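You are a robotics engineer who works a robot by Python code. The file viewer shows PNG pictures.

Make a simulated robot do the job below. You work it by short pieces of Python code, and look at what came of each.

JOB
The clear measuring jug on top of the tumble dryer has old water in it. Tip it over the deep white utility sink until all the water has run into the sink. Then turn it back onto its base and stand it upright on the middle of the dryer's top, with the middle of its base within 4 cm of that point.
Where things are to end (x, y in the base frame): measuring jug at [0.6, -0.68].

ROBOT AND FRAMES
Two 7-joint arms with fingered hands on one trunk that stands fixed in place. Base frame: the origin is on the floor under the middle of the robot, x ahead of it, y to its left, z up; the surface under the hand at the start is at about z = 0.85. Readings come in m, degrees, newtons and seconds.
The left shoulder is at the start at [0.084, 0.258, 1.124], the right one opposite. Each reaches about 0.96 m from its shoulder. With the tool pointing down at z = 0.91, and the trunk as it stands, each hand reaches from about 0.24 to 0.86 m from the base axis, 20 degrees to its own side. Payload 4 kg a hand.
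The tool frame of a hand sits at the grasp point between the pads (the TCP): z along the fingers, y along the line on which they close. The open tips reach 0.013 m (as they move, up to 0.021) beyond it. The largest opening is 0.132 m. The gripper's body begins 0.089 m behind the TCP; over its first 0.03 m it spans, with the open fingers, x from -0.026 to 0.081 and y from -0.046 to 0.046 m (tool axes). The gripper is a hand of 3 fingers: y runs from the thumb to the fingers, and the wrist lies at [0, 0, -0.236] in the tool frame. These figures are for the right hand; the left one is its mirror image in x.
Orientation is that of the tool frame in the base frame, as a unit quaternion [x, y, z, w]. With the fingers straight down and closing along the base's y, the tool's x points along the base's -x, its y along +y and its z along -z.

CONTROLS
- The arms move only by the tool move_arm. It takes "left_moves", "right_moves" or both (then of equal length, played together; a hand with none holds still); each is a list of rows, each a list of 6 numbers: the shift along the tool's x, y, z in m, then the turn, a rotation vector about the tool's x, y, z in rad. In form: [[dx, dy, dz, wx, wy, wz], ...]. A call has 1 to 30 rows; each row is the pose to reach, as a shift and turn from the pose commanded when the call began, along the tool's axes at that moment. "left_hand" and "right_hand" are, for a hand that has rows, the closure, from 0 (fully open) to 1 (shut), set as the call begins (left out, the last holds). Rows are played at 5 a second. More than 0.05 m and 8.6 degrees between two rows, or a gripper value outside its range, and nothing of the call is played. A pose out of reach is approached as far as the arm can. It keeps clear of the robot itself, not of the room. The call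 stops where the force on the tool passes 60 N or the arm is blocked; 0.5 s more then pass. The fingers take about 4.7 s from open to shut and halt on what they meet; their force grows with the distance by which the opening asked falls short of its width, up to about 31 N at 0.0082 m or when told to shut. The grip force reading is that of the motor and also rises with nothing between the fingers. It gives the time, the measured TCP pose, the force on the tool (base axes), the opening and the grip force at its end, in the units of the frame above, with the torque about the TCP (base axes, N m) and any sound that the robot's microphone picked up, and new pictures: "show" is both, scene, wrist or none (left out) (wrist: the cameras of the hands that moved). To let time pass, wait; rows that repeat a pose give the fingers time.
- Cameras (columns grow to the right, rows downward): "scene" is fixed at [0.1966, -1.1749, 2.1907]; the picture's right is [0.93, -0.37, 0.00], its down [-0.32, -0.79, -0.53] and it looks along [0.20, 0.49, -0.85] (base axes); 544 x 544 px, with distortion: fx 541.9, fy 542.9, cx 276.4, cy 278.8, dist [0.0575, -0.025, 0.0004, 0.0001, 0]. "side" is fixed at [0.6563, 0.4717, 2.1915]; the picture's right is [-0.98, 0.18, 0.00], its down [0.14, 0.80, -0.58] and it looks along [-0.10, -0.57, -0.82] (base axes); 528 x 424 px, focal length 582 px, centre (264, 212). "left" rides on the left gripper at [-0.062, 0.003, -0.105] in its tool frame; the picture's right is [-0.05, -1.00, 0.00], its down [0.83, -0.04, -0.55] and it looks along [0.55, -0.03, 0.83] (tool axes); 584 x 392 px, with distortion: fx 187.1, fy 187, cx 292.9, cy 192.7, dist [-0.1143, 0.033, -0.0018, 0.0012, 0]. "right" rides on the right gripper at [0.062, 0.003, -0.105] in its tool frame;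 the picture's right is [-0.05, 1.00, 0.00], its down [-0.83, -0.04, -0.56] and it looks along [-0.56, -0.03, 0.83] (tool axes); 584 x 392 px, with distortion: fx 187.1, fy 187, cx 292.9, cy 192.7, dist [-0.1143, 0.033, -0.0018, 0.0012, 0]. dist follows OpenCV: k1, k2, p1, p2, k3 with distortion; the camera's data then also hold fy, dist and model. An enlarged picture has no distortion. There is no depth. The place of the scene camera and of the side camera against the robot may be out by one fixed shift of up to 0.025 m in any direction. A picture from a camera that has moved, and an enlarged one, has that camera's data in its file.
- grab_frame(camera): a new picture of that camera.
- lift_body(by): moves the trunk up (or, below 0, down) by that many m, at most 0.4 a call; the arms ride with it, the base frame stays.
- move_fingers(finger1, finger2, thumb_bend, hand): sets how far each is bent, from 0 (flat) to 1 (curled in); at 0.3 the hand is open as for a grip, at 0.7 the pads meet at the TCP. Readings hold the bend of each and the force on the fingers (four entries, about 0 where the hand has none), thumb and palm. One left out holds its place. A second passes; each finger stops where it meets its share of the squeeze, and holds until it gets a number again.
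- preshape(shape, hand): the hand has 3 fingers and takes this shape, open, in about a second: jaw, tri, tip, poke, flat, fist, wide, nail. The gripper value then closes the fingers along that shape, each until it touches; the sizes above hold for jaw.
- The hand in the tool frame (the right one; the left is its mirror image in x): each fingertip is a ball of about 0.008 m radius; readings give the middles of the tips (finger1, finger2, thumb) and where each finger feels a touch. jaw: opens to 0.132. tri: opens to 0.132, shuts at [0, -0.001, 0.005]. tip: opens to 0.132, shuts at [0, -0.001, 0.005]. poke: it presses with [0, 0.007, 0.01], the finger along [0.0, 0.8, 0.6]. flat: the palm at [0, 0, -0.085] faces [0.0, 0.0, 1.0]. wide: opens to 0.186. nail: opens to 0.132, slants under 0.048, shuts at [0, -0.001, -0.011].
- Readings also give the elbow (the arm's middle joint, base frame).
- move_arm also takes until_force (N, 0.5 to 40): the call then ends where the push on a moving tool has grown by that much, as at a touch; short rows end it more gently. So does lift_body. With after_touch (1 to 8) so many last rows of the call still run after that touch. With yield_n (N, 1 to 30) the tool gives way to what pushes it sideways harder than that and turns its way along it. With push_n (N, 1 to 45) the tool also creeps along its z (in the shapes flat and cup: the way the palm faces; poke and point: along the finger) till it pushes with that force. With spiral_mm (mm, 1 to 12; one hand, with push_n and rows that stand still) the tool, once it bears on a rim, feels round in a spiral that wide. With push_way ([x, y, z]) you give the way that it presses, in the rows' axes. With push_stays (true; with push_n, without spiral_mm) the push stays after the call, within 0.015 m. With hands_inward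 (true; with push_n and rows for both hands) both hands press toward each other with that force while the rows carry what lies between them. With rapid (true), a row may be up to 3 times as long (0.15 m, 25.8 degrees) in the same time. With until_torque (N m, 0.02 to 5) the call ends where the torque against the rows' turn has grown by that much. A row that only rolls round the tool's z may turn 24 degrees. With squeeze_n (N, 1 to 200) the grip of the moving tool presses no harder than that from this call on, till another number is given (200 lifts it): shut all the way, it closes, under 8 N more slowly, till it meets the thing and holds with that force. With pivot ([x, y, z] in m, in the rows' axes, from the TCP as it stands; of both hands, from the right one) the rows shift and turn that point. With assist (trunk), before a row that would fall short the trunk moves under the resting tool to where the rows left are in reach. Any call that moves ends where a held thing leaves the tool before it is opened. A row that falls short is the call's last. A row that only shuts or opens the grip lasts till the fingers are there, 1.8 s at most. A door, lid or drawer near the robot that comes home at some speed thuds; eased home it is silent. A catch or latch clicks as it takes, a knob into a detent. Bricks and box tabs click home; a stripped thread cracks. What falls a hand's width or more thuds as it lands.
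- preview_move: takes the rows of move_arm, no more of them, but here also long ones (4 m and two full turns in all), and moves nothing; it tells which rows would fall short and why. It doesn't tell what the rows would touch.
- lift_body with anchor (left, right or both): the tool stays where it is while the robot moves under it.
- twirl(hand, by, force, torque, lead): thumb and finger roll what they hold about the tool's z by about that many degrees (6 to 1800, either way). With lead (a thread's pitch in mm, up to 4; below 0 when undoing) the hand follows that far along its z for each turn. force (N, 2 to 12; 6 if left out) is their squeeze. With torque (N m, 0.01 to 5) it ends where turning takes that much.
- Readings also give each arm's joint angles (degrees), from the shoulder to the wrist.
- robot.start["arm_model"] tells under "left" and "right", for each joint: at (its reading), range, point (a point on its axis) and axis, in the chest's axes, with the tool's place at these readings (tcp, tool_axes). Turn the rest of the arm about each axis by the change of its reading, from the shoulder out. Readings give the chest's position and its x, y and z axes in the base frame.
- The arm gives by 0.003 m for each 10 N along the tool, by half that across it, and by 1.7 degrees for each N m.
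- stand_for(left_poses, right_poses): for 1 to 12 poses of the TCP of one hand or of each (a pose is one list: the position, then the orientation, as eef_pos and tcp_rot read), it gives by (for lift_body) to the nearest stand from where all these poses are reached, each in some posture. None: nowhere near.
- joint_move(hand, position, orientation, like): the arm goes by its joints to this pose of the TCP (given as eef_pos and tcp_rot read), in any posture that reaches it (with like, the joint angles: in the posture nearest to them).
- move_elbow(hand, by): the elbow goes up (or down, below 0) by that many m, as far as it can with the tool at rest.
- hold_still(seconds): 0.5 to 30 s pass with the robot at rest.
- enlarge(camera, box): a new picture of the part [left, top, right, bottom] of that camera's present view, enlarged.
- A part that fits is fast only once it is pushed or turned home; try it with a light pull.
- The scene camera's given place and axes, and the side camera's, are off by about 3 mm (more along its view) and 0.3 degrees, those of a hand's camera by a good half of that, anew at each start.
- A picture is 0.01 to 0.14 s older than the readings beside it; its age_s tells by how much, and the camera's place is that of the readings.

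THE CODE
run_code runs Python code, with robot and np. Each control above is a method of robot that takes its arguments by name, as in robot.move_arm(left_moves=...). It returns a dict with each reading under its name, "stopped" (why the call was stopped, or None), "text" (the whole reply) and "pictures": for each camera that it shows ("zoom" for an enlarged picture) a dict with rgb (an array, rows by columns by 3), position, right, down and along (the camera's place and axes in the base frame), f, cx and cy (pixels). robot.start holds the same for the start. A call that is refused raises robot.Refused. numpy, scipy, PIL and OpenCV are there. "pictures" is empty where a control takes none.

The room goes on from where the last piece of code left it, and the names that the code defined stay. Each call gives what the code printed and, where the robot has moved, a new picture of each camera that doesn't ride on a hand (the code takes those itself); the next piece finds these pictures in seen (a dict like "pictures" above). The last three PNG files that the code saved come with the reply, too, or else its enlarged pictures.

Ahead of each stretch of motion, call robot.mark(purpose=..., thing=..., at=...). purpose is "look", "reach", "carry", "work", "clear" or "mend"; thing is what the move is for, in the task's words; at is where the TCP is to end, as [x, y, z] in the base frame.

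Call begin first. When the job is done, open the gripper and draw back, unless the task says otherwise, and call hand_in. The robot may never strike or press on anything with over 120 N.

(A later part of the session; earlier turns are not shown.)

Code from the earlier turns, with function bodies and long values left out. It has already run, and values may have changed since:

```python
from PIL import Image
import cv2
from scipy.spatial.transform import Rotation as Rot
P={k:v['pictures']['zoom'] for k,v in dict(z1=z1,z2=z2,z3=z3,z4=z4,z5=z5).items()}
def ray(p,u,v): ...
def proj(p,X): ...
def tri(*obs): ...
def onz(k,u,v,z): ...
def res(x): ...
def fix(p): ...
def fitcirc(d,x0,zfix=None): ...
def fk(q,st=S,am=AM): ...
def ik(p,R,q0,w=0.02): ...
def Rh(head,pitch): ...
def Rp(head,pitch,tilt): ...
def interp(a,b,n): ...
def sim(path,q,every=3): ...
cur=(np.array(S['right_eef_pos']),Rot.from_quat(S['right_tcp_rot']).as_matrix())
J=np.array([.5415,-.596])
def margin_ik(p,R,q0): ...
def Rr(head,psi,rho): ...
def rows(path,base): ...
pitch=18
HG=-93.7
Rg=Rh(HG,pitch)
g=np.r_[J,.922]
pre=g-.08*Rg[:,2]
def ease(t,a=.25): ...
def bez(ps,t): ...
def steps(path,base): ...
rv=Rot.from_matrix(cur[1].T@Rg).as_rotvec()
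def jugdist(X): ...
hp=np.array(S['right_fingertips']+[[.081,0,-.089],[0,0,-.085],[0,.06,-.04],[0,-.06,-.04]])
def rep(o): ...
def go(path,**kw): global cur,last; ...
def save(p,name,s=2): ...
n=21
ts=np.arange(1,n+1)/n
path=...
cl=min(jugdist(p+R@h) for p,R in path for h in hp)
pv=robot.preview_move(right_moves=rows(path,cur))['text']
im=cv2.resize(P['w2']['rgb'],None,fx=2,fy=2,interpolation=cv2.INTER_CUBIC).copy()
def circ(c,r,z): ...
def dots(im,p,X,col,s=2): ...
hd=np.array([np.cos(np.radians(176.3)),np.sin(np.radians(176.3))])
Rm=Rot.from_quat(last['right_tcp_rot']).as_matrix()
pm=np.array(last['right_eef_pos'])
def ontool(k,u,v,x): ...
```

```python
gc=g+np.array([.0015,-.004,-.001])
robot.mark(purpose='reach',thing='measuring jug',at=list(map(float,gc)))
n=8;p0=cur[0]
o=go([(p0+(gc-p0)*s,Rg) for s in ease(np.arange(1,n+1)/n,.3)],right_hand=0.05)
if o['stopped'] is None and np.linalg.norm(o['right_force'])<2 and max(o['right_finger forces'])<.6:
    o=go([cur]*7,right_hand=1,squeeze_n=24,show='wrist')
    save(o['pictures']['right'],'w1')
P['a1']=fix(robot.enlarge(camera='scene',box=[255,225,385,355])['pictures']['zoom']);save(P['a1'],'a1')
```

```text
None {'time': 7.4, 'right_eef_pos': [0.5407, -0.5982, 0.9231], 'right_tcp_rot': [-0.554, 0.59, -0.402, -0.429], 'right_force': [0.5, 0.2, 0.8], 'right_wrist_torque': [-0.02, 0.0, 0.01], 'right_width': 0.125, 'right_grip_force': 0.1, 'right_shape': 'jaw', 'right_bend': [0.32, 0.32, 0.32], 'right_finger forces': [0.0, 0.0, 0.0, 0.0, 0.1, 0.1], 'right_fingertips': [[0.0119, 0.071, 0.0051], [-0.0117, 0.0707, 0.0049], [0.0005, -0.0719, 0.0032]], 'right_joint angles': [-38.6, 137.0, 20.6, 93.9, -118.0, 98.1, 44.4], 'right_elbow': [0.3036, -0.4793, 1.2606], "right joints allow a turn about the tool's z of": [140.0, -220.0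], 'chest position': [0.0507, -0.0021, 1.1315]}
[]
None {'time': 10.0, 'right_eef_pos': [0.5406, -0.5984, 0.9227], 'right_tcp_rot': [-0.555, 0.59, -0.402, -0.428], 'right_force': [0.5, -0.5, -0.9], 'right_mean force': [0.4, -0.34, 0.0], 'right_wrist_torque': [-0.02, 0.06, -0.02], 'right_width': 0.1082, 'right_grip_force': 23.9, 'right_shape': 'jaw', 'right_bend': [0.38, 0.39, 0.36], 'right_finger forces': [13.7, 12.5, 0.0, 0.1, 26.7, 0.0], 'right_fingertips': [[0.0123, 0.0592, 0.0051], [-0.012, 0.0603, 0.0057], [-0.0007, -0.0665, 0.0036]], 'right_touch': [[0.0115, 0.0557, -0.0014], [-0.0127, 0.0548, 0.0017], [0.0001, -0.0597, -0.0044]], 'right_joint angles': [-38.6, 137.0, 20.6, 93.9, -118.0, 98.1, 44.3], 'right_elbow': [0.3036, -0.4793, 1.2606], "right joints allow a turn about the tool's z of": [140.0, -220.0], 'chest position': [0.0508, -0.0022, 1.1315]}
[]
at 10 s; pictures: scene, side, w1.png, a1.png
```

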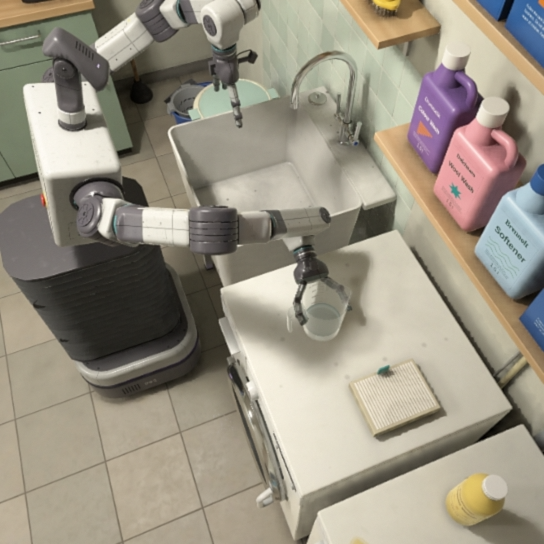

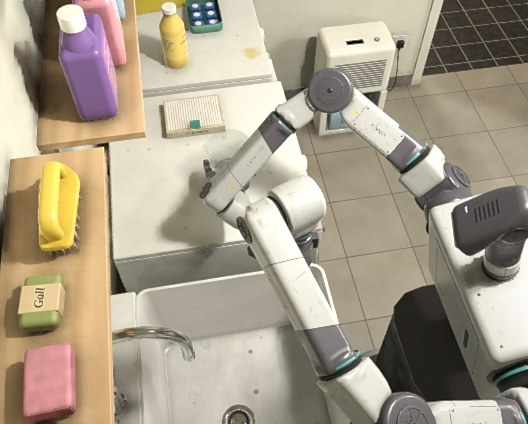

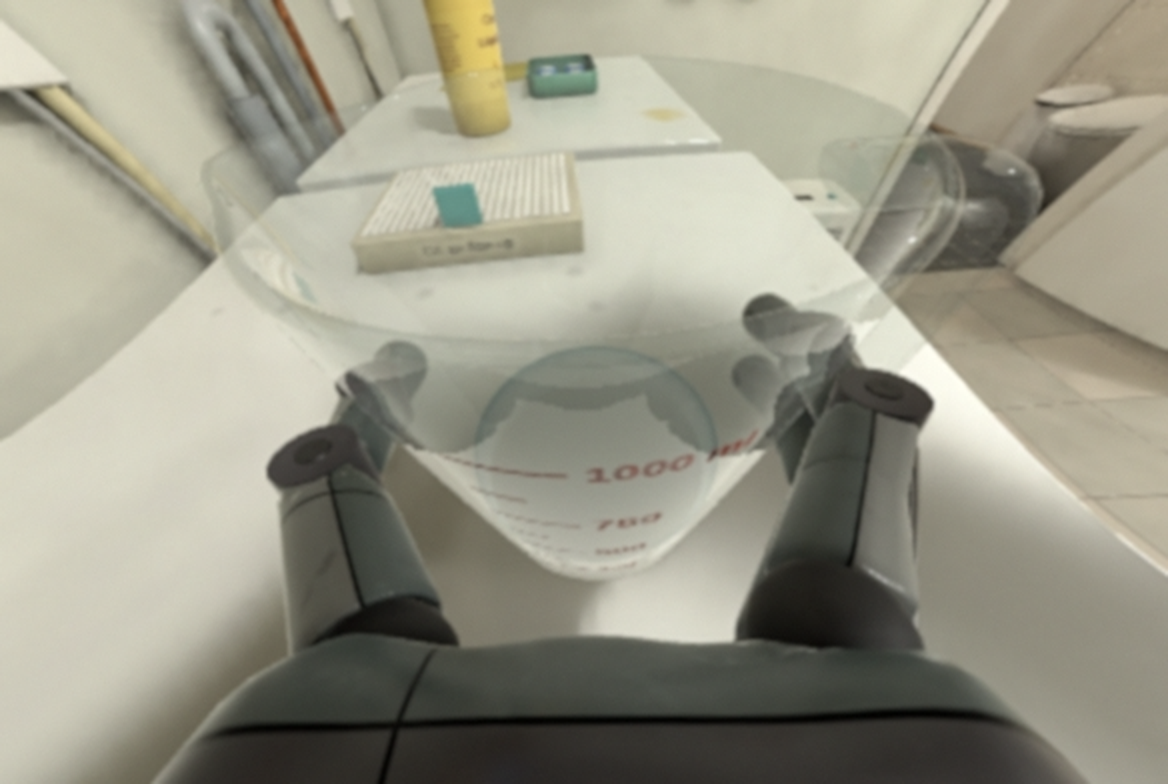

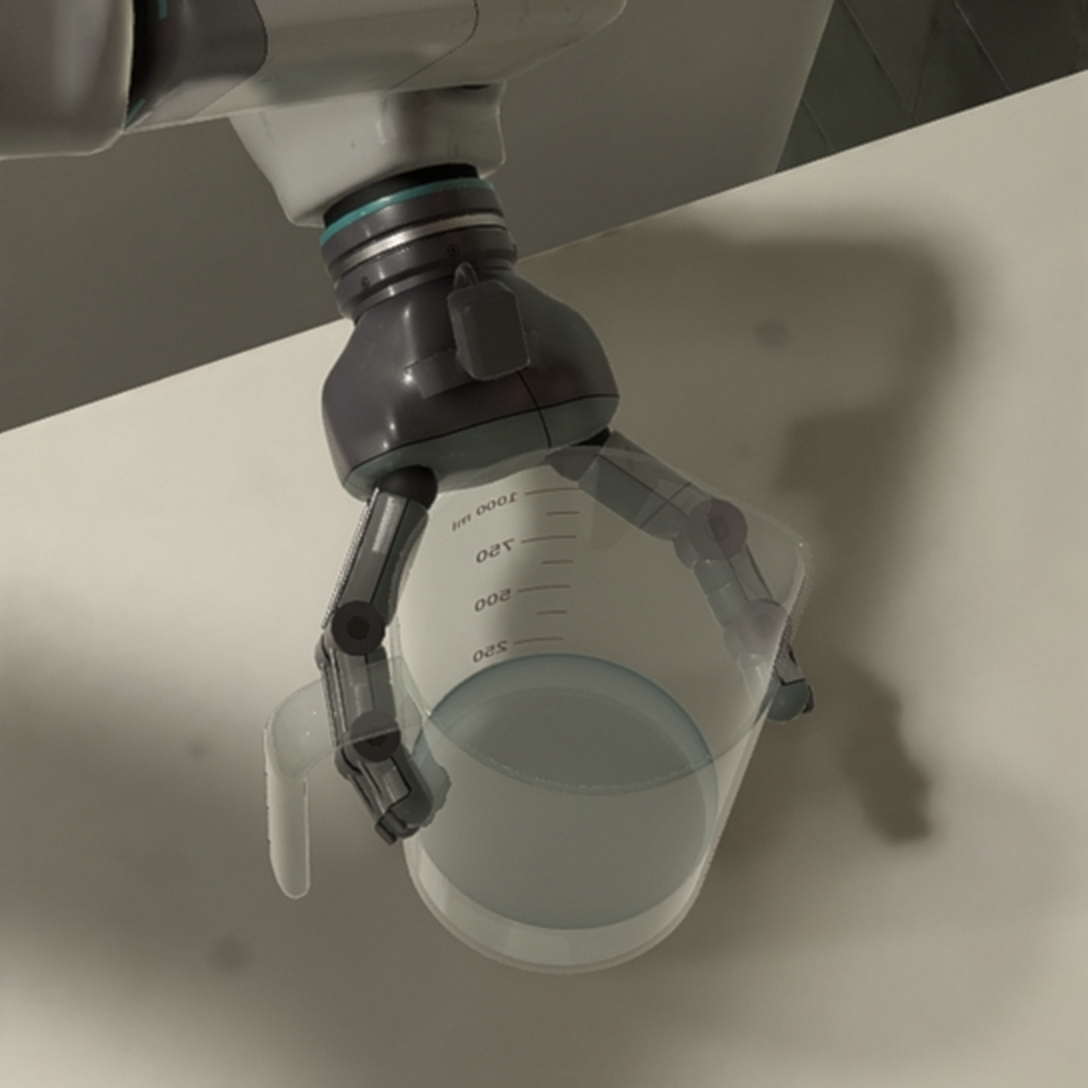

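```python
P['wg']=o['pictures']['right']
def carry_path(p0,h0,p1,h1,n,up=.07):
    out=[]
    for t in np.arange(1,n+1)/n:
        s=float(ease(t));sh=float(ease((t-.08)/.92,.2))
        out.append((bez([p0,p0+[0,0,up+.03],[.60,-.42,p1[2]+.01],p1],s),Rh(h0+(h1-h0)*sh,pitch)))
    return out
def pour_pose(t,b,h0,h1,psi,dz=-.02):
    k=min(1,t/75);k=k*k*(3-2*k)
    return (b+np.array([0,0,dz*k]),Rr(h0+(h1-h0)*k,pitch+(psi-pitch)*k,t))
T=np.array([.6,-.68,.922])
for b in [np.array([.64,-.12,.99]),np.array([.62,-.13,1.0])]:
  for h0,h1,psi in [(40,50,5),(45,55,3),(50,55,3),(55,60,3),(60,60,0)]:
    c=carry_path(cur[0],HG,b,h0,12)
    pr=[pour_pose(t,b,h0,h1,psi) for t in (25,50,75,100,122,75,50,25,0)]
    back=interp(pr[-1],(T+[0,0,.04],Rh(-70,pitch)),8)+[(T,Rh(-70,pitch))]
    print(b,h0,h1,psi,robot.preview_move(right_moves=rows(c+pr+back,cur))['text'].split('\n')[0])
```

```text
[ 0.64 -0.12  0.99] 40 50 5 right hand would fall short: row 14, 15, 17, 18 (row 14: joint 1, 5 at its end (1 is at the shoulder); short by 0.005 m and 10.0 degrees; another posture of the arm reaches the last pose; with assist the robot looks for a place from which the rows are in reach)
[ 0.64 -0.12  0.99] 45 55 3 every row is in reach
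[ 0.64 -0.12  0.99] 50 55 3 every row is in reach
[ 0.64 -0.12  0.99] 55 60 3 every row is in reach
[ 0.64 -0.12  0.99] 60 60 0 every row is in reach
[ 0.62 -0.13  1.  ] 40 50 5 right hand would fall short: row 15, 17, 18 (row 15: joint 1, 5 at its end (1 is at the shoulder); short by 0.007 m and 31.0 degrees; another posture of the arm reaches the last pose; with assist the robot looks for a place from which the rows are in reach)
[ 0.62 -0.13  1.  ] 45 55 3 every row is in reach
[ 0.62 -0.13  1.  ] 50 55 3 every row is in reach
[ 0.62 -0.13  1.  ] 55 60 3 every row is in reach
[ 0.62 -0.13  1.  ] 60 60 0 every row is in reach
at 10 s; pictures: scene, side
```

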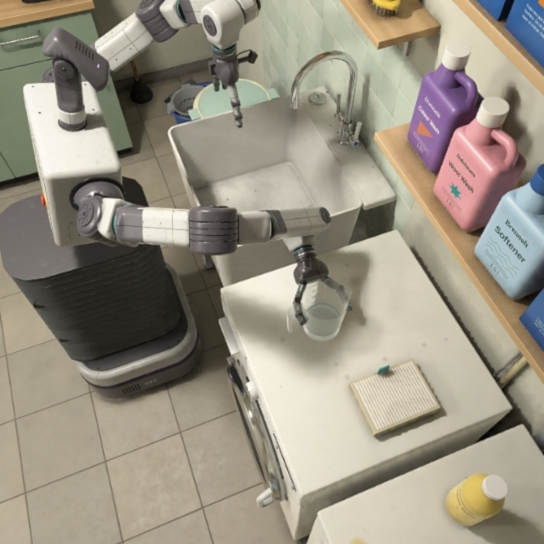

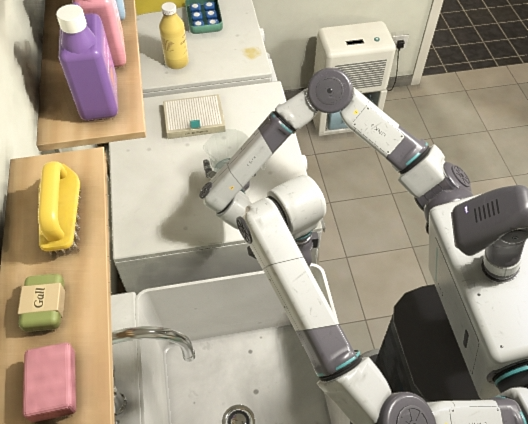

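```python
b=np.array([.635,-.125,.995]);h0,h1,psi=55,60,3
c=carry_path(cur[0],HG,b,h0,30)
pv=robot.preview_move(right_moves=rows(c,cur))['text'];print(steps(c,cur),pv)
wr=np.array([p-.236*R[:,2] for p,R in c]);print(wr[::3].round(2).tolist());print(np.array([p for p,R in c])[:10].round(3).tolist())
if pv.startswith('every'):
    robot.mark(purpose='carry',thing='measuring jug',at=list(map(float,b)))
    o=go(c,show='wrist');save(o['pictures']['right'],'w1')
    P['a1']=fix(robot.enlarge(camera='scene',box=[190,70,390,270])['pictures']['zoom']);save(P['a1'],'a1')
    P['a2']=fix(robot.enlarge(camera='side',box=[110,220,350,424])['pictures']['zoom']);save(P['a2'],'a2')
```

```text
(np.float64(0.0338321768049022), np.float64(6.734601449275388)) every row is in reach
right fingertips at the last pose, as now bent (base frame): [[0.688, -0.151, 1.007], [0.684, -0.157, 0.984], [0.582, -0.083, 0.996]]
[[0.56, -0.38, 0.99], [0.55, -0.37, 1.01], [0.51, -0.37, 1.03], [0.45, -0.36, 1.05], [0.4, -0.37, 1.07], [0.37, -0.37, 1.07], [0.37, -0.37, 1.08], [0.4, -0.36, 1.07], [0.45, -0.33, 1.07], [0.5, -0.31, 1.07]]
[[0.543, -0.6, 0.922], [0.543, -0.6, 0.925], [0.543, -0.6, 0.929], [0.543, -0.599, 0.934], [0.544, -0.597, 0.941], [0.545, -0.594, 0.949], [0.546, -0.589, 0.958], [0.549, -0.581, 0.966], [0.551, -0.571, 0.974], [0.555, -0.56, 0.98]]
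None {'time': 16.4, 'right_eef_pos': [0.6344, -0.1236, 0.998], 'right_tcp_rot': [0.718, 0.373, 0.521, -0.271], 'right_force': [0.7, 0.0, -3.8], 'right_wrist_torque': [-0.03, 0.0, 0.02], 'right_width': 0.1081, 'right_grip_force': 24.2, 'right_shape': 'jaw', 'right_bend': [0.38, 0.39, 0.36], 'right_finger forces': [14.1, 12.7, 0.0, 0.1, 26.9, 0.0], 'right_fingertips': [[0.0123, 0.0592, 0.0051], [-0.012, 0.0603, 0.0057], [-0.0007, -0.0665, 0.0036]], 'right_touch': [[0.0111, 0.0563, -0.0006], [-0.0118, 0.0547, 0.0021], [0.0009, -0.0601, -0.0048]], 'right_joint angles': [-30.5, 127.3, 34.2, 112.1, -139.3, -13.2, -25.4], 'right_elbow': [0.2549, -0.5185, 1.267], "right joints allow a turn about the tool's z of": [220.0, -170.0], 'chest position': [0.051, -0.0023, 1.1322]}
[]
at 16 s; pictures: scene, side, w1.png, a1.png, a2.png
```

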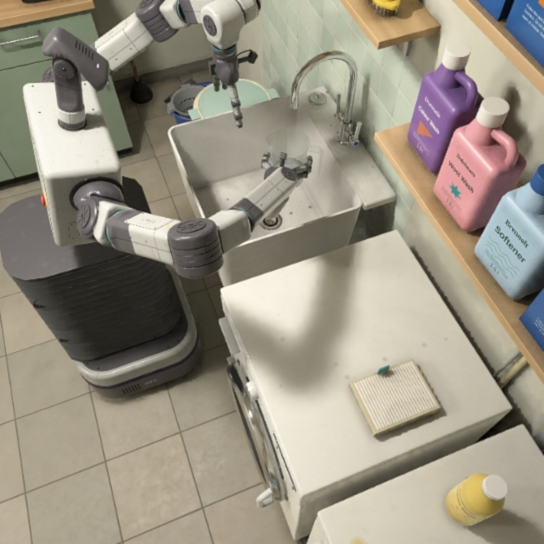

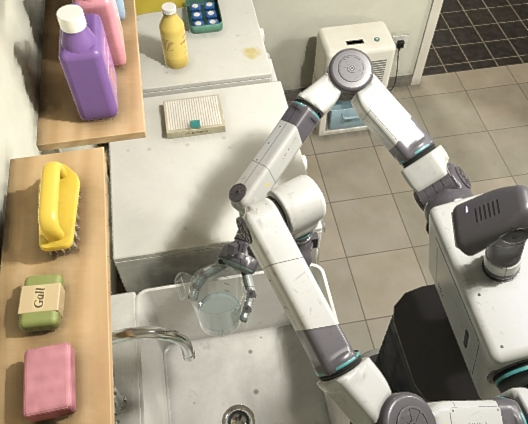

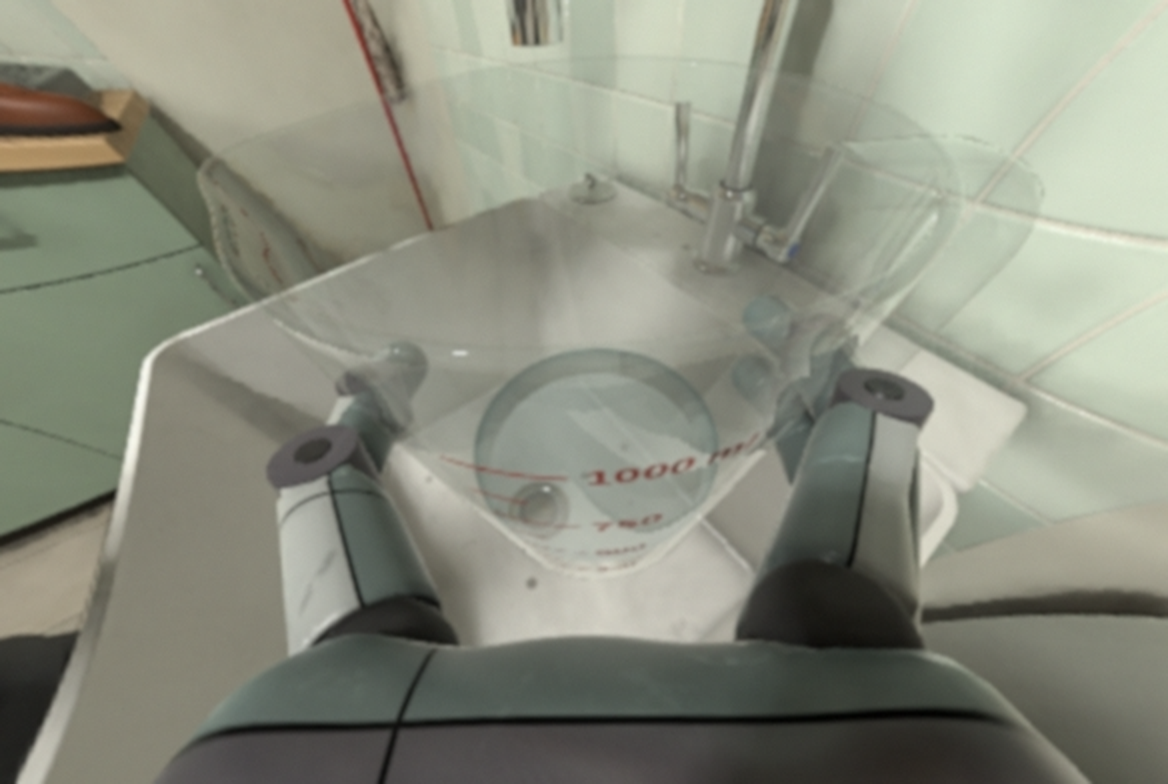

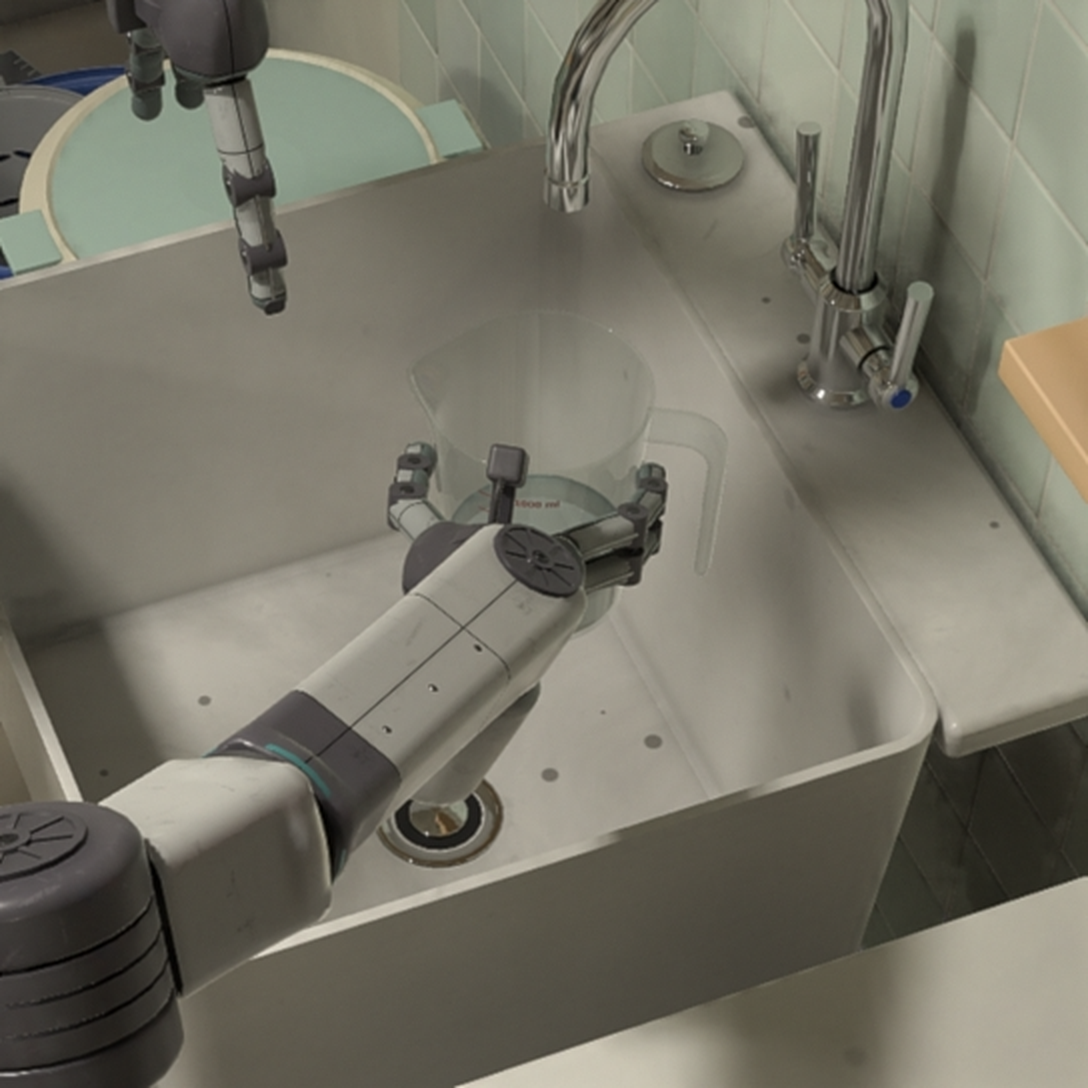

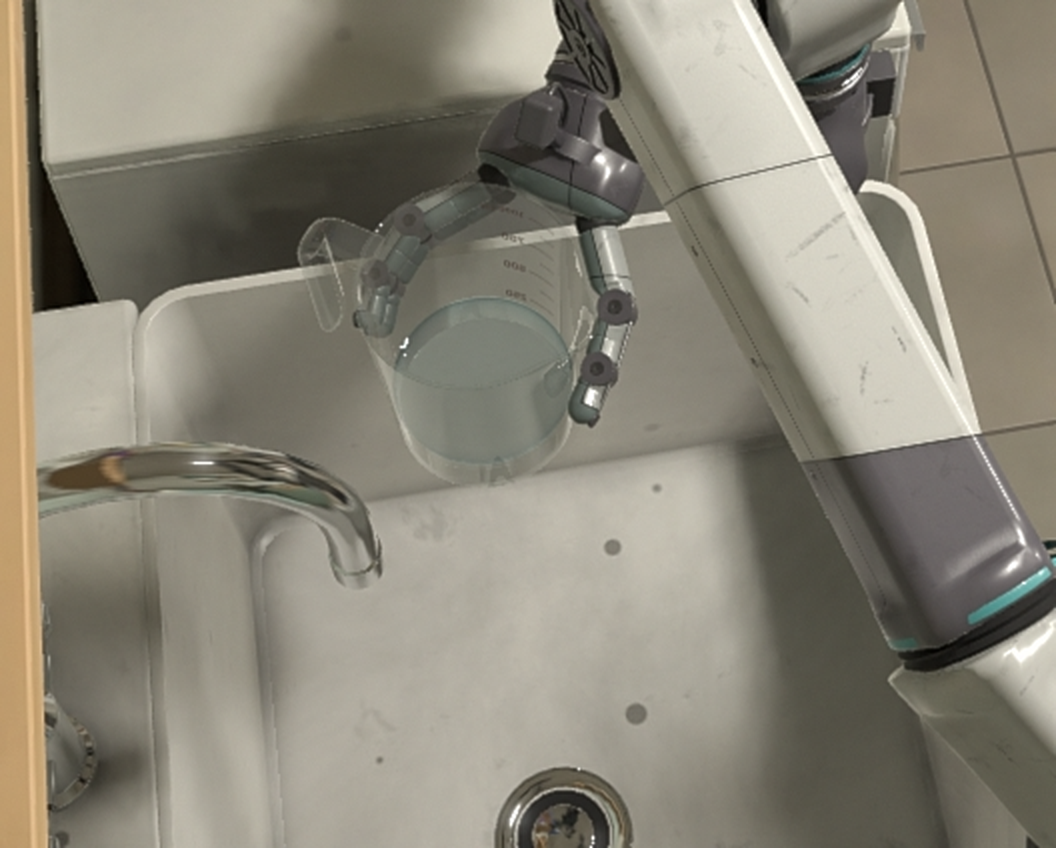

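```python
def pour_pose(t):
    k=min(1,t/75);k=k*k*(3-2*k)
    return (b+np.array([.012,.012,-.035])*k,Rr(h0+(h1-h0)*k,pitch+(psi-pitch)*k,t))
inc=np.array([2,4.5,7,7.5,7.5,7.5,7.5,6.5,5.5,4.5,3.5]+[2.7]*11+[3.2,3.8,4.2,4.2,4.2,3.6,2.4,1.2]);tl=np.cumsum(inc)
pr=[pour_pose(t) for t in tl]
sp_t=Rg.T@(np.array([.6145,-.6007,.9932])-np.array([.5406,-.5984,.9227]));ax_t=Rg.T@np.array([0,0,1.])
for t,(p,R) in list(zip(tl,pr))[2::3]:print(round(t),(p+R@sp_t).round(3),round(np.degrees(np.arccos((R@ax_t)[2]))))
pv=robot.preview_move(right_moves=rows(pr,cur))['text'];print(steps(pr,cur),pv)
if pv.startswith('every'):
    robot.mark(purpose='work',thing='measuring jug',at=list(map(float,pr[-1][0])))
    o=go(pr)
    o=robot.hold_still(seconds=2);rep(o)
    save(robot.grab_frame(camera='right')['pictures']['right'],'w1')
    P['a1']=fix(robot.enlarge(camera='scene',box=[190,70,390,270])['pictures']['zoom']);save(P['a1'],'a1')
    P['a2']=fix(robot.enlarge(camera='side',box=[110,220,350,424])['pictures']['zoom']);save(P['a2'],'a2')
```

```text
14 [ 0.559 -0.082  1.044] 13
36 [ 0.546 -0.084  0.993] 36
56 [ 0.549 -0.088  0.945] 56
66 [ 0.555 -0.091  0.922] 66
74 [ 0.561 -0.094  0.908] 74
82 [ 0.568 -0.099  0.897] 82
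91 [ 0.576 -0.104  0.887] 90
100 [ 0.588 -0.112  0.877] 99
113 [ 0.604 -0.122  0.868] 111
120 [ 0.615 -0.128  0.864] 117
(np.float64(0.005794141908928412), np.float64(7.994182166380514)) every row is in reach
right fingertips at the last pose, as now bent (base frame): [[0.615, -0.085, 1.008], [0.633, -0.094, 1.02], [0.675, -0.127, 0.905]]
None {'time': 22.9, 'right_eef_pos': [0.6455, -0.1106, 0.9621], 'right_tcp_rot': [-0.001, 0.726, 0.597, 0.343], 'right_force': [0.3, 0.1, -1.2], 'right_wrist_torque': [-0.01, -0.05, 0.0], 'right_width': 0.1073, 'right_grip_force': 23.6, 'right_shape': 'jaw', 'right_bend': [0.39, 0.39, 0.36], 'right_finger forces': [13.2, 12.3, 0.0, 0.0, 26.7, 0.0], 'right_fingertips': [[0.0123, 0.0592, 0.0051], [-0.0121, 0.0597, 0.0062], [-0.0007, -0.0665, 0.0036]], 'right_touch': [[0.0117, 0.0555, 0.0006], [-0.0121, 0.055, 0.0021], [0.0013, -0.0613, -0.0049]], 'right_joint angles': [-59.4, 122.3, 52.6, 101.6, -131.8, -28.6, -168.1], 'right_elbow': [0.2828, -0.5343, 1.1718], "right joints allow a turn about the tool's z of": [350.0, -10.0], 'chest position': [0.0509, -0.0028, 1.1325]}
[]
None {'time': 24.9, 'right_eef_pos': [0.6455, -0.1107, 0.962], 'right_tcp_rot': [-0.001, 0.726, 0.597, 0.343], 'right_force': [-0.7, -0.7, -1.2], 'right_mean force': [0.16, -0.07, -1.53], 'right_wrist_torque': [0.02, 0.02, -0.04], 'right_width': 0.1073, 'right_grip_force': 23.8, 'right_shape': 'jaw', 'right_bend': [0.39, 0.39, 0.36], 'right_finger forces': [13.4, 12.3, 0.0, 0.0, 26.6, 0.0], 'right_fingertips': [[0.0123, 0.0592, 0.0051], [-0.0121, 0.0597, 0.0062], [-0.0007, -0.0665, 0.0036]], 'right_touch': [[0.0123, 0.0549, 0.0003], [-0.0128, 0.0551, 0.002], [0.0006, -0.0613, -0.0054]], 'right_joint angles': [-59.4, 122.3, 52.6, 101.6, -131.8, -28.6, -168.0], 'right_elbow':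 [0.2828, -0.5343, 1.1718], 'chest position': [0.0509, -0.0028, 1.1325]}
[]
at 25 s; pictures: scene, side, w1.png, a1.png, a2.png
```

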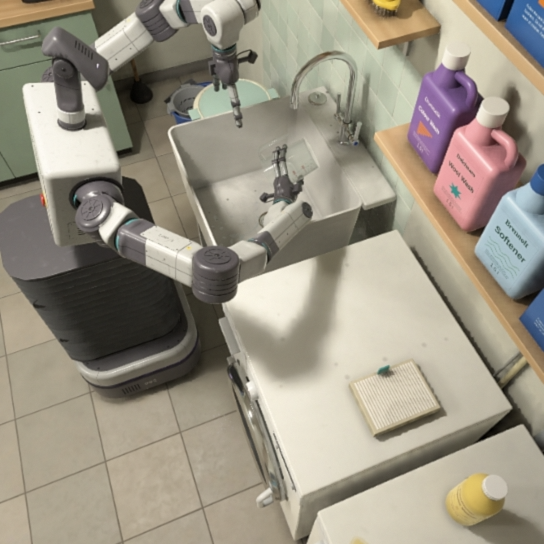

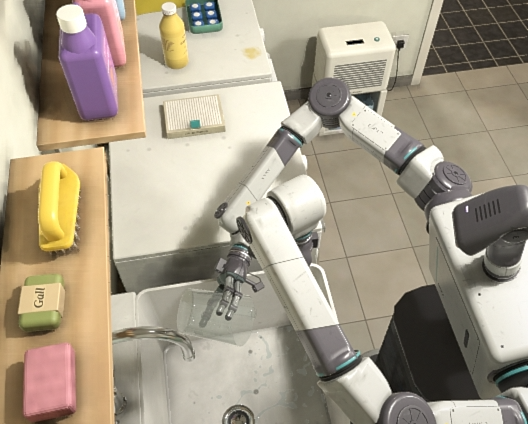

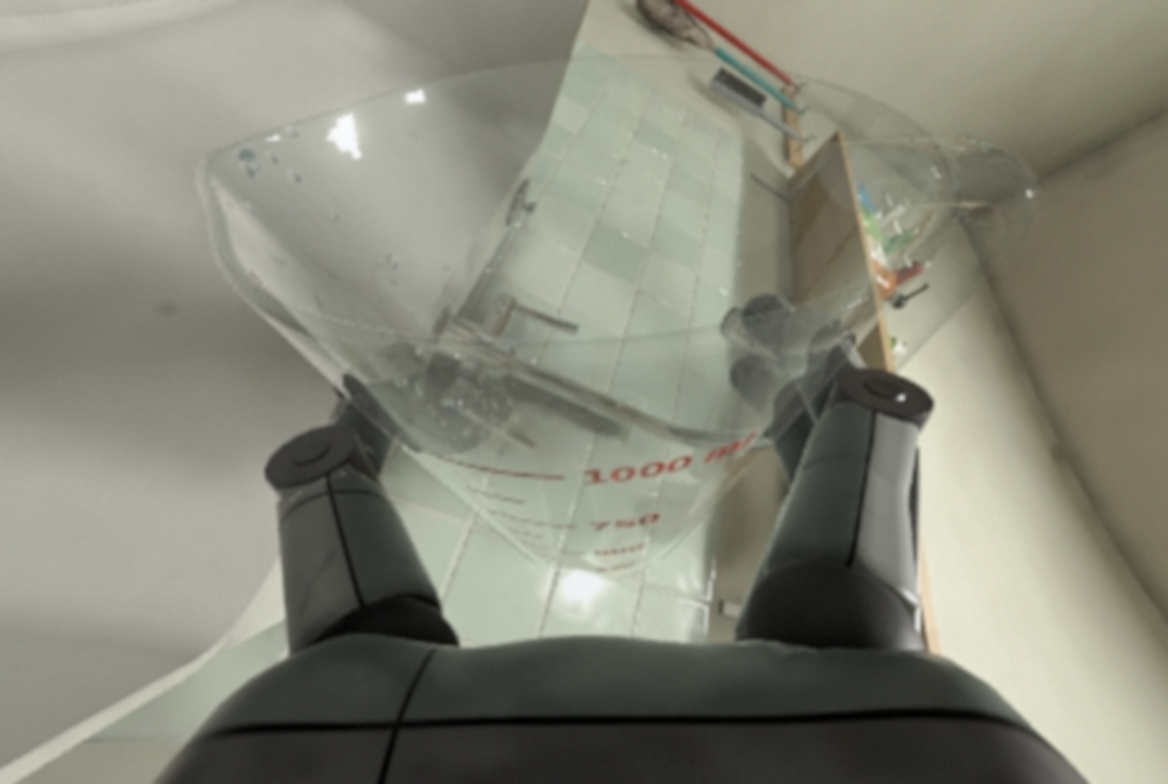

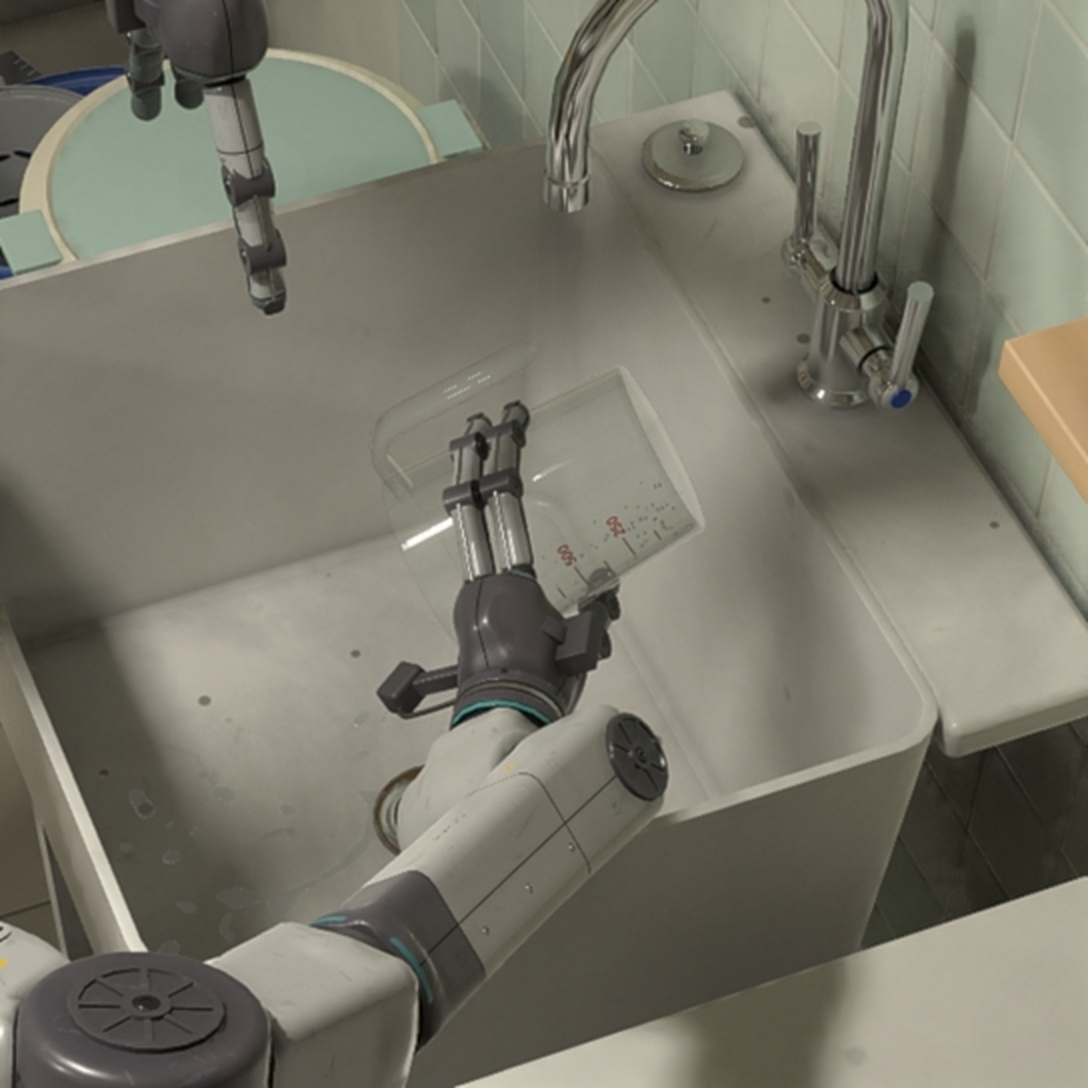

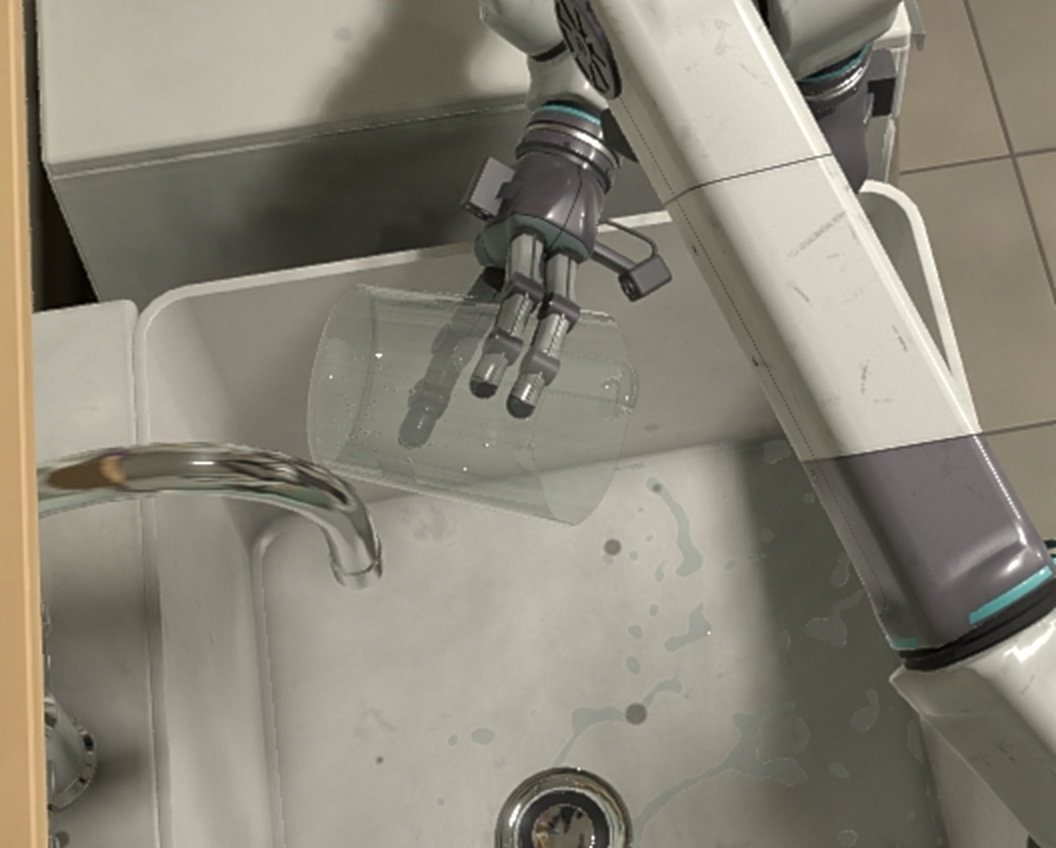

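```python
n=20
up=[pour_pose(tl[-1]*(1-s)) for s in ease(np.arange(1,n+1)/n,.18)]
HT=-70;T=np.array([.601,-.684,.921]);Ta=T+[0,0,.012]
n=28;back=[]
for t in np.arange(1,n+1)/n:
    back.append((bez([b,[.62,-.42,1.005],Ta+[0,0,.09],Ta],float(ease(t))),Rh(h0+(HT-h0)*float(ease(t/.9,.2)),pitch)))
pv=robot.preview_move(right_moves=rows(up[1::2]+back[1::2]+[(T,Rh(HT,pitch))],cur))['text'];print(steps(up+back,cur),pv)
if pv.startswith('every'):
    robot.mark(purpose='work',thing='measuring jug',at=list(map(float,b)))
    o=go(up)
    pv=robot.preview_move(right_moves=rows(back,cur))['text'];print(pv)
    if o['stopped'] is None and pv.startswith('every'):
        robot.mark(purpose='carry',thing='measuring jug',at=list(map(float,T)))
        o=go(back,show='wrist');P['w1']=o['pictures']['right'];save(P['w1'],'w1')
        P['a1']=fix(robot.enlarge(camera='scene',box=[285,245,415,375])['pictures']['zoom']);save(P['a1'],'a1')
        P['a2']=fix(robot.enlarge(camera='side',box=[150,90,280,200])['pictures']['zoom']);save(P['a2'],'a2')
```

```text
(np.float64(0.0393259449435244), np.float64(7.802474282830524)) every row is in reach
right fingertips at the last pose, as now bent (base frame): [[0.546, -0.711, 0.933], [0.545, -0.705, 0.91], [0.663, -0.664, 0.922]]
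None {'time': 29.3, 'right_eef_pos': [0.6343, -0.1242, 0.998], 'right_tcp_rot': [0.716, 0.375, 0.522, -0.273], 'right_force': [-0.3, 0.2, -3.2], 'right_wrist_torque': [-0.02, 0.01, -0.02], 'right_width': 0.1073, 'right_grip_force': 24.1, 'right_shape': 'jaw', 'right_bend': [0.39, 0.39, 0.36], 'right_finger forces': [13.8, 12.8, 0.0, 0.0, 26.6, 0.1], 'right_fingertips': [[0.0123, 0.0592, 0.0051], [-0.0121, 0.0597, 0.0062], [-0.0007, -0.0665, 0.0036]], 'right_touch': [[0.0122, 0.055, -0.0002], [-0.0116, 0.055, 0.002], [0.0014, -0.0603, -0.0046]], 'right_joint angles': [-25.6, 135.7, 23.1, 109.3, -118.0, -22.4, -41.9], 'right_elbow': [0.2656, -0.4881, 1.303], "right joints allow a turn about the tool's z of": [220.0, -170.0], 'chest position': [0.0515, -0.0021, 1.1322]}
[]
every row is in reach
right fingertips at the last pose, as now bent (base frame): [[0.546, -0.711, 0.945], [0.545, -0.705, 0.922], [0.663, -0.664, 0.934]]
None {'time': 35.2, 'right_eef_pos': [0.5991, -0.6824, 0.9355], 'right_tcp_rot': [0.662, -0.463, 0.484, 0.336], 'right_force': [0.2, 0.1, -1.9], 'right_wrist_torque': [0.02, -0.02, 0.01], 'right_width': 0.1073, 'right_grip_force': 23.9, 'right_shape': 'jaw', 'right_bend': [0.39, 0.39, 0.36], 'right_finger forces': [13.9, 12.6, 0.1, 0.0, 26.7, 0.0], 'right_fingertips': [[0.0123, 0.0592, 0.0051], [-0.0121, 0.0597, 0.0062], [-0.0007, -0.0665, 0.0036]], 'right_touch': [[0.0122, 0.0552, -0.0009], [-0.0113, 0.0546, 0.0019], [0.0013, -0.0614, -0.0049]], 'right_joint angles': [-34.4, 111.7, 29.5, 98.4, -151.2, 83.4, 20.6], 'right_elbow': [0.2061, -0.5692, 1.1985], "right joints allow a turn about the tool's z of": [160.0, -210.0], 'chest position': [0.0503, -0.0038, 1.1321]}
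[]
at 35 s; pictures: scene, side, w1.png, a1.png, a2.png
```

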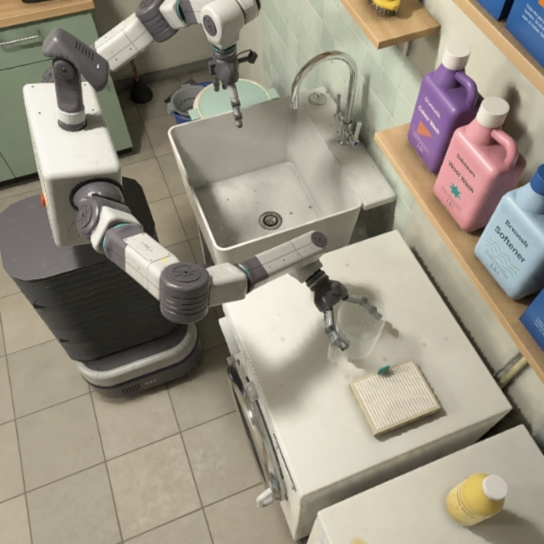

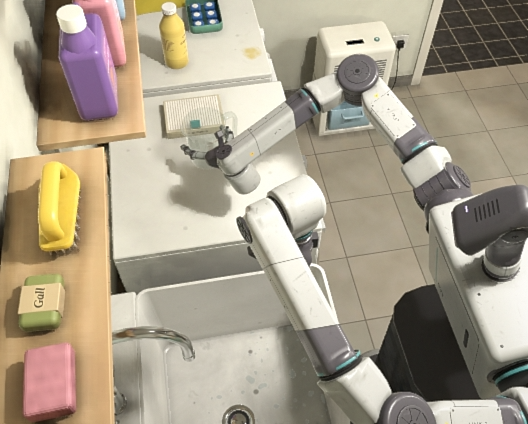

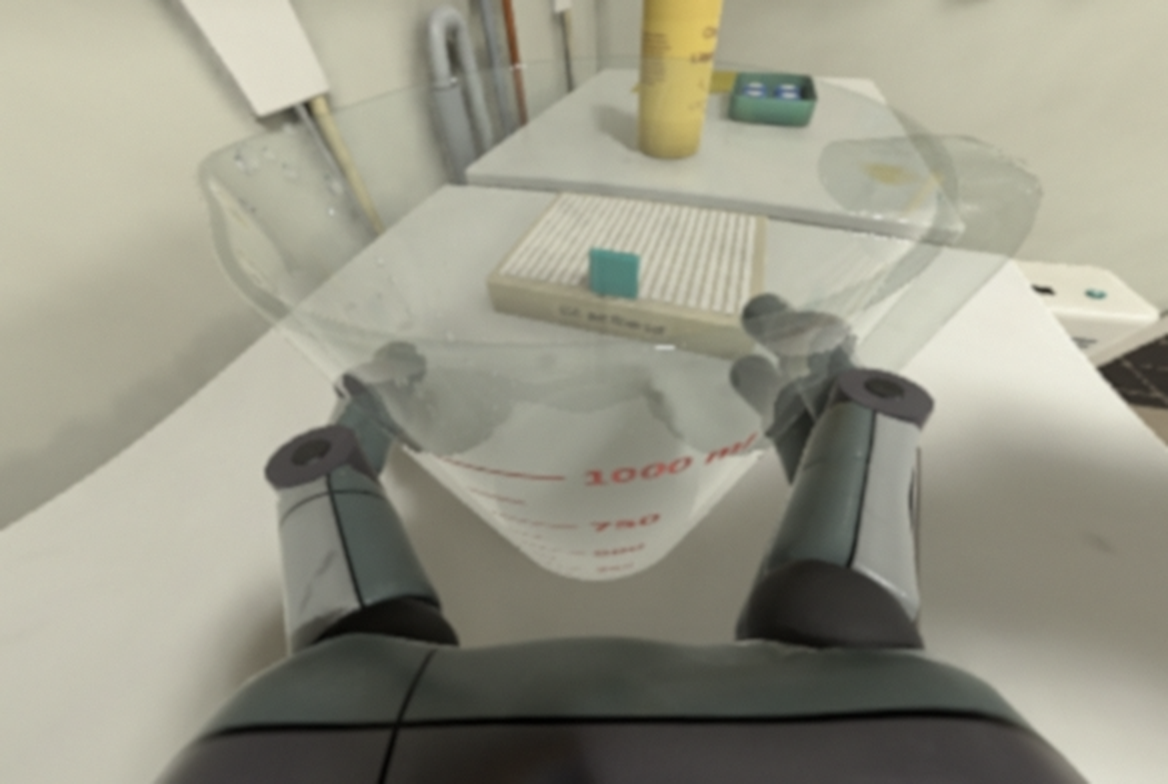

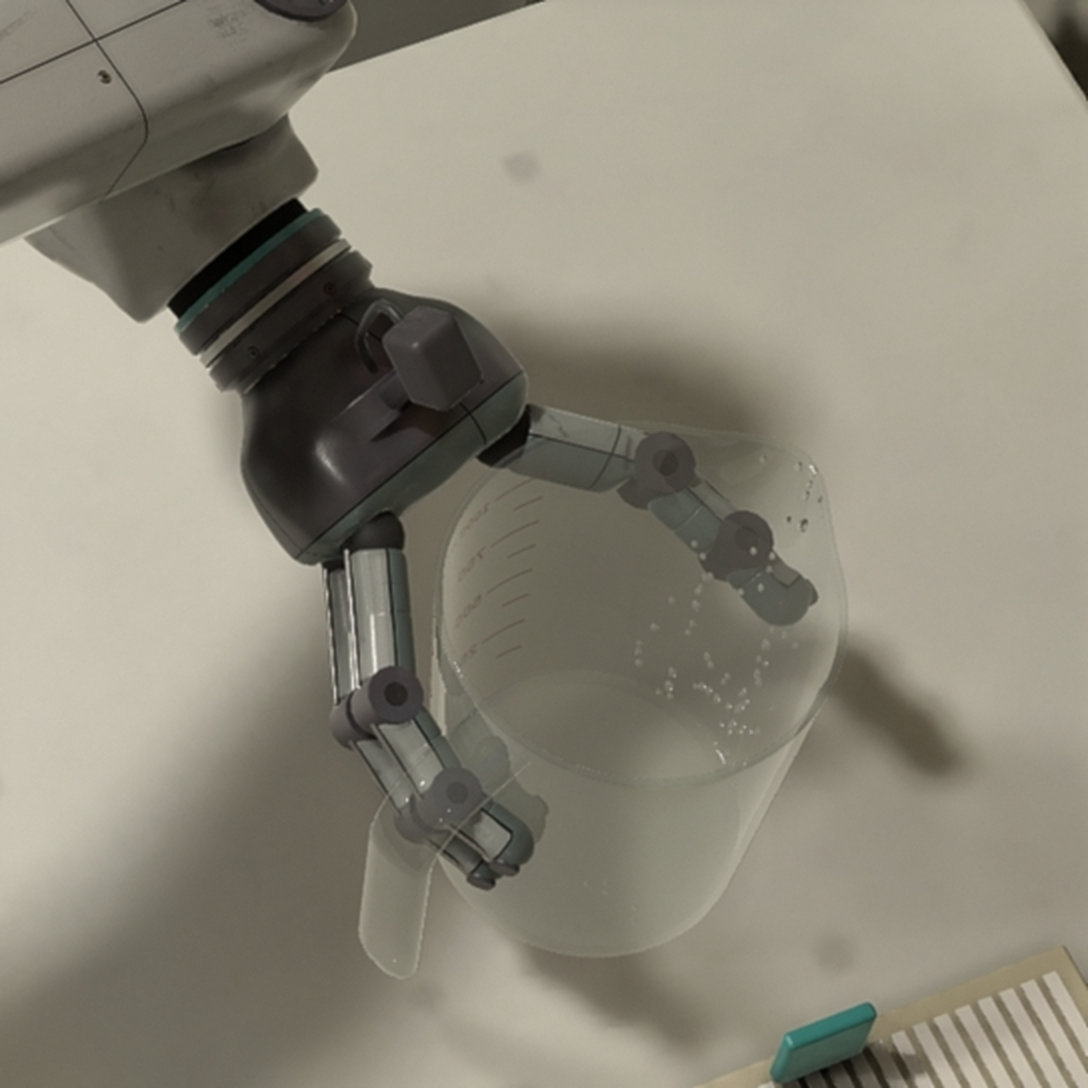

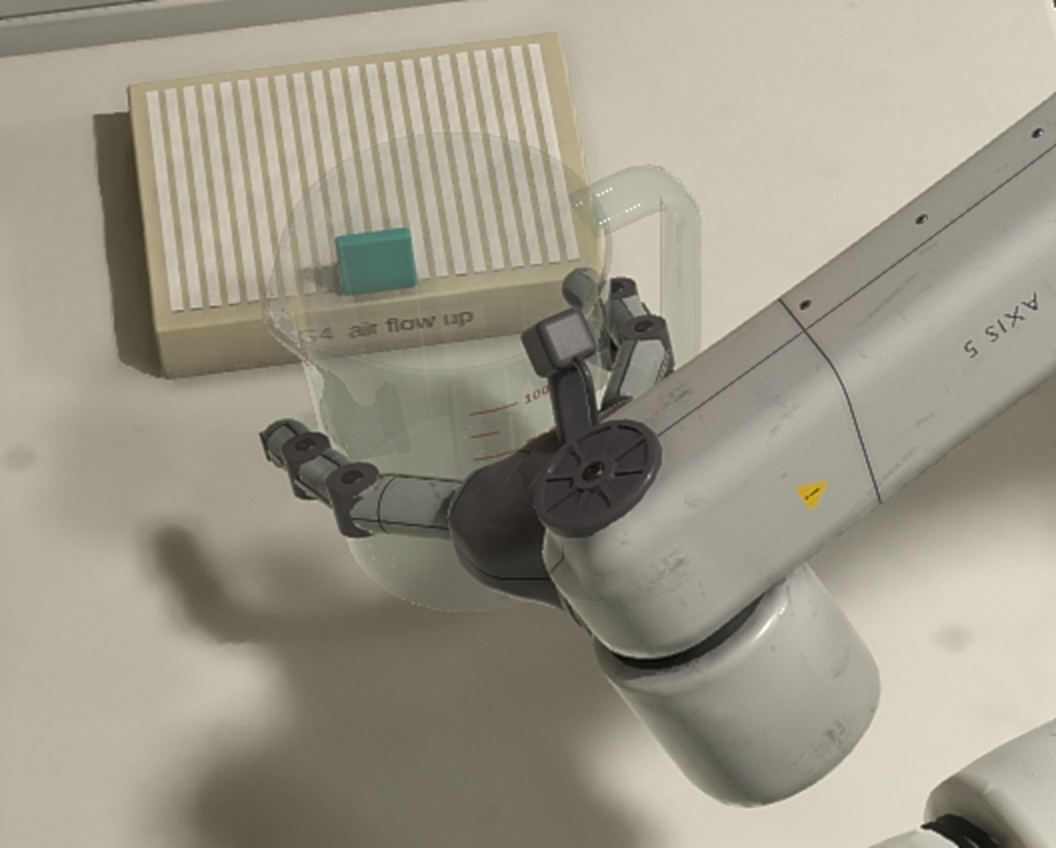

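```python
robot.mark(purpose='carry',thing='measuring jug',at=list(map(float,T)))
o=go([(Ta-[0,0,d],cur[1]) for d in (.004,.007,.0095,.0115,.013,.014,.015)],until_force=3)
```

```text
stopped in row 7 (right hand): the force on the tool changed by as much as was asked; the commanded pose now lies on the row's line, as far along as the tool got {'time': 37.1, 'right_eef_pos': [0.6003, -0.682, 0.9219], 'right_tcp_rot': [0.663, -0.463, 0.482, 0.338], 'right_force': [0.7, 0.0, 0.9], 'right_wrist_torque': [-0.04, 0.08, 0.02], 'right_width': 0.1073, 'right_grip_force': 23.7, 'right_shape': 'jaw', 'right_bend': [0.39, 0.39, 0.36], 'right_finger forces': [13.7, 12.4, 0.1, 0.0, 26.8, 0.0], 'right_fingertips': [[0.0123, 0.0592, 0.0051], [-0.0114, 0.0585, 0.0054], [-0.0007, -0.0665, 0.0036]], 'right_touch': [[0.0128, 0.0551, -0.0001], [-0.0126, 0.0554, 0.0022], [0.0013, -0.0616, -0.0048]], 'right_joint angles': [-36.5, 112.8, 29.5, 97.6, -151.1, 82.8, 22.4], 'right_elbow': [0.2145, -0.5663, 1.1978], "right joints allow a turn about the tool's z of": [160.0, -210.0], 'chest position': [0.0501, -0.0034, 1.1321]}
["stopped in row 7 (right hand): the force on the tool changed by as much as was asked; the commanded pose now lies on the row's line, as far along as the tool got"]
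at 37 s; pictures: scene, side
```

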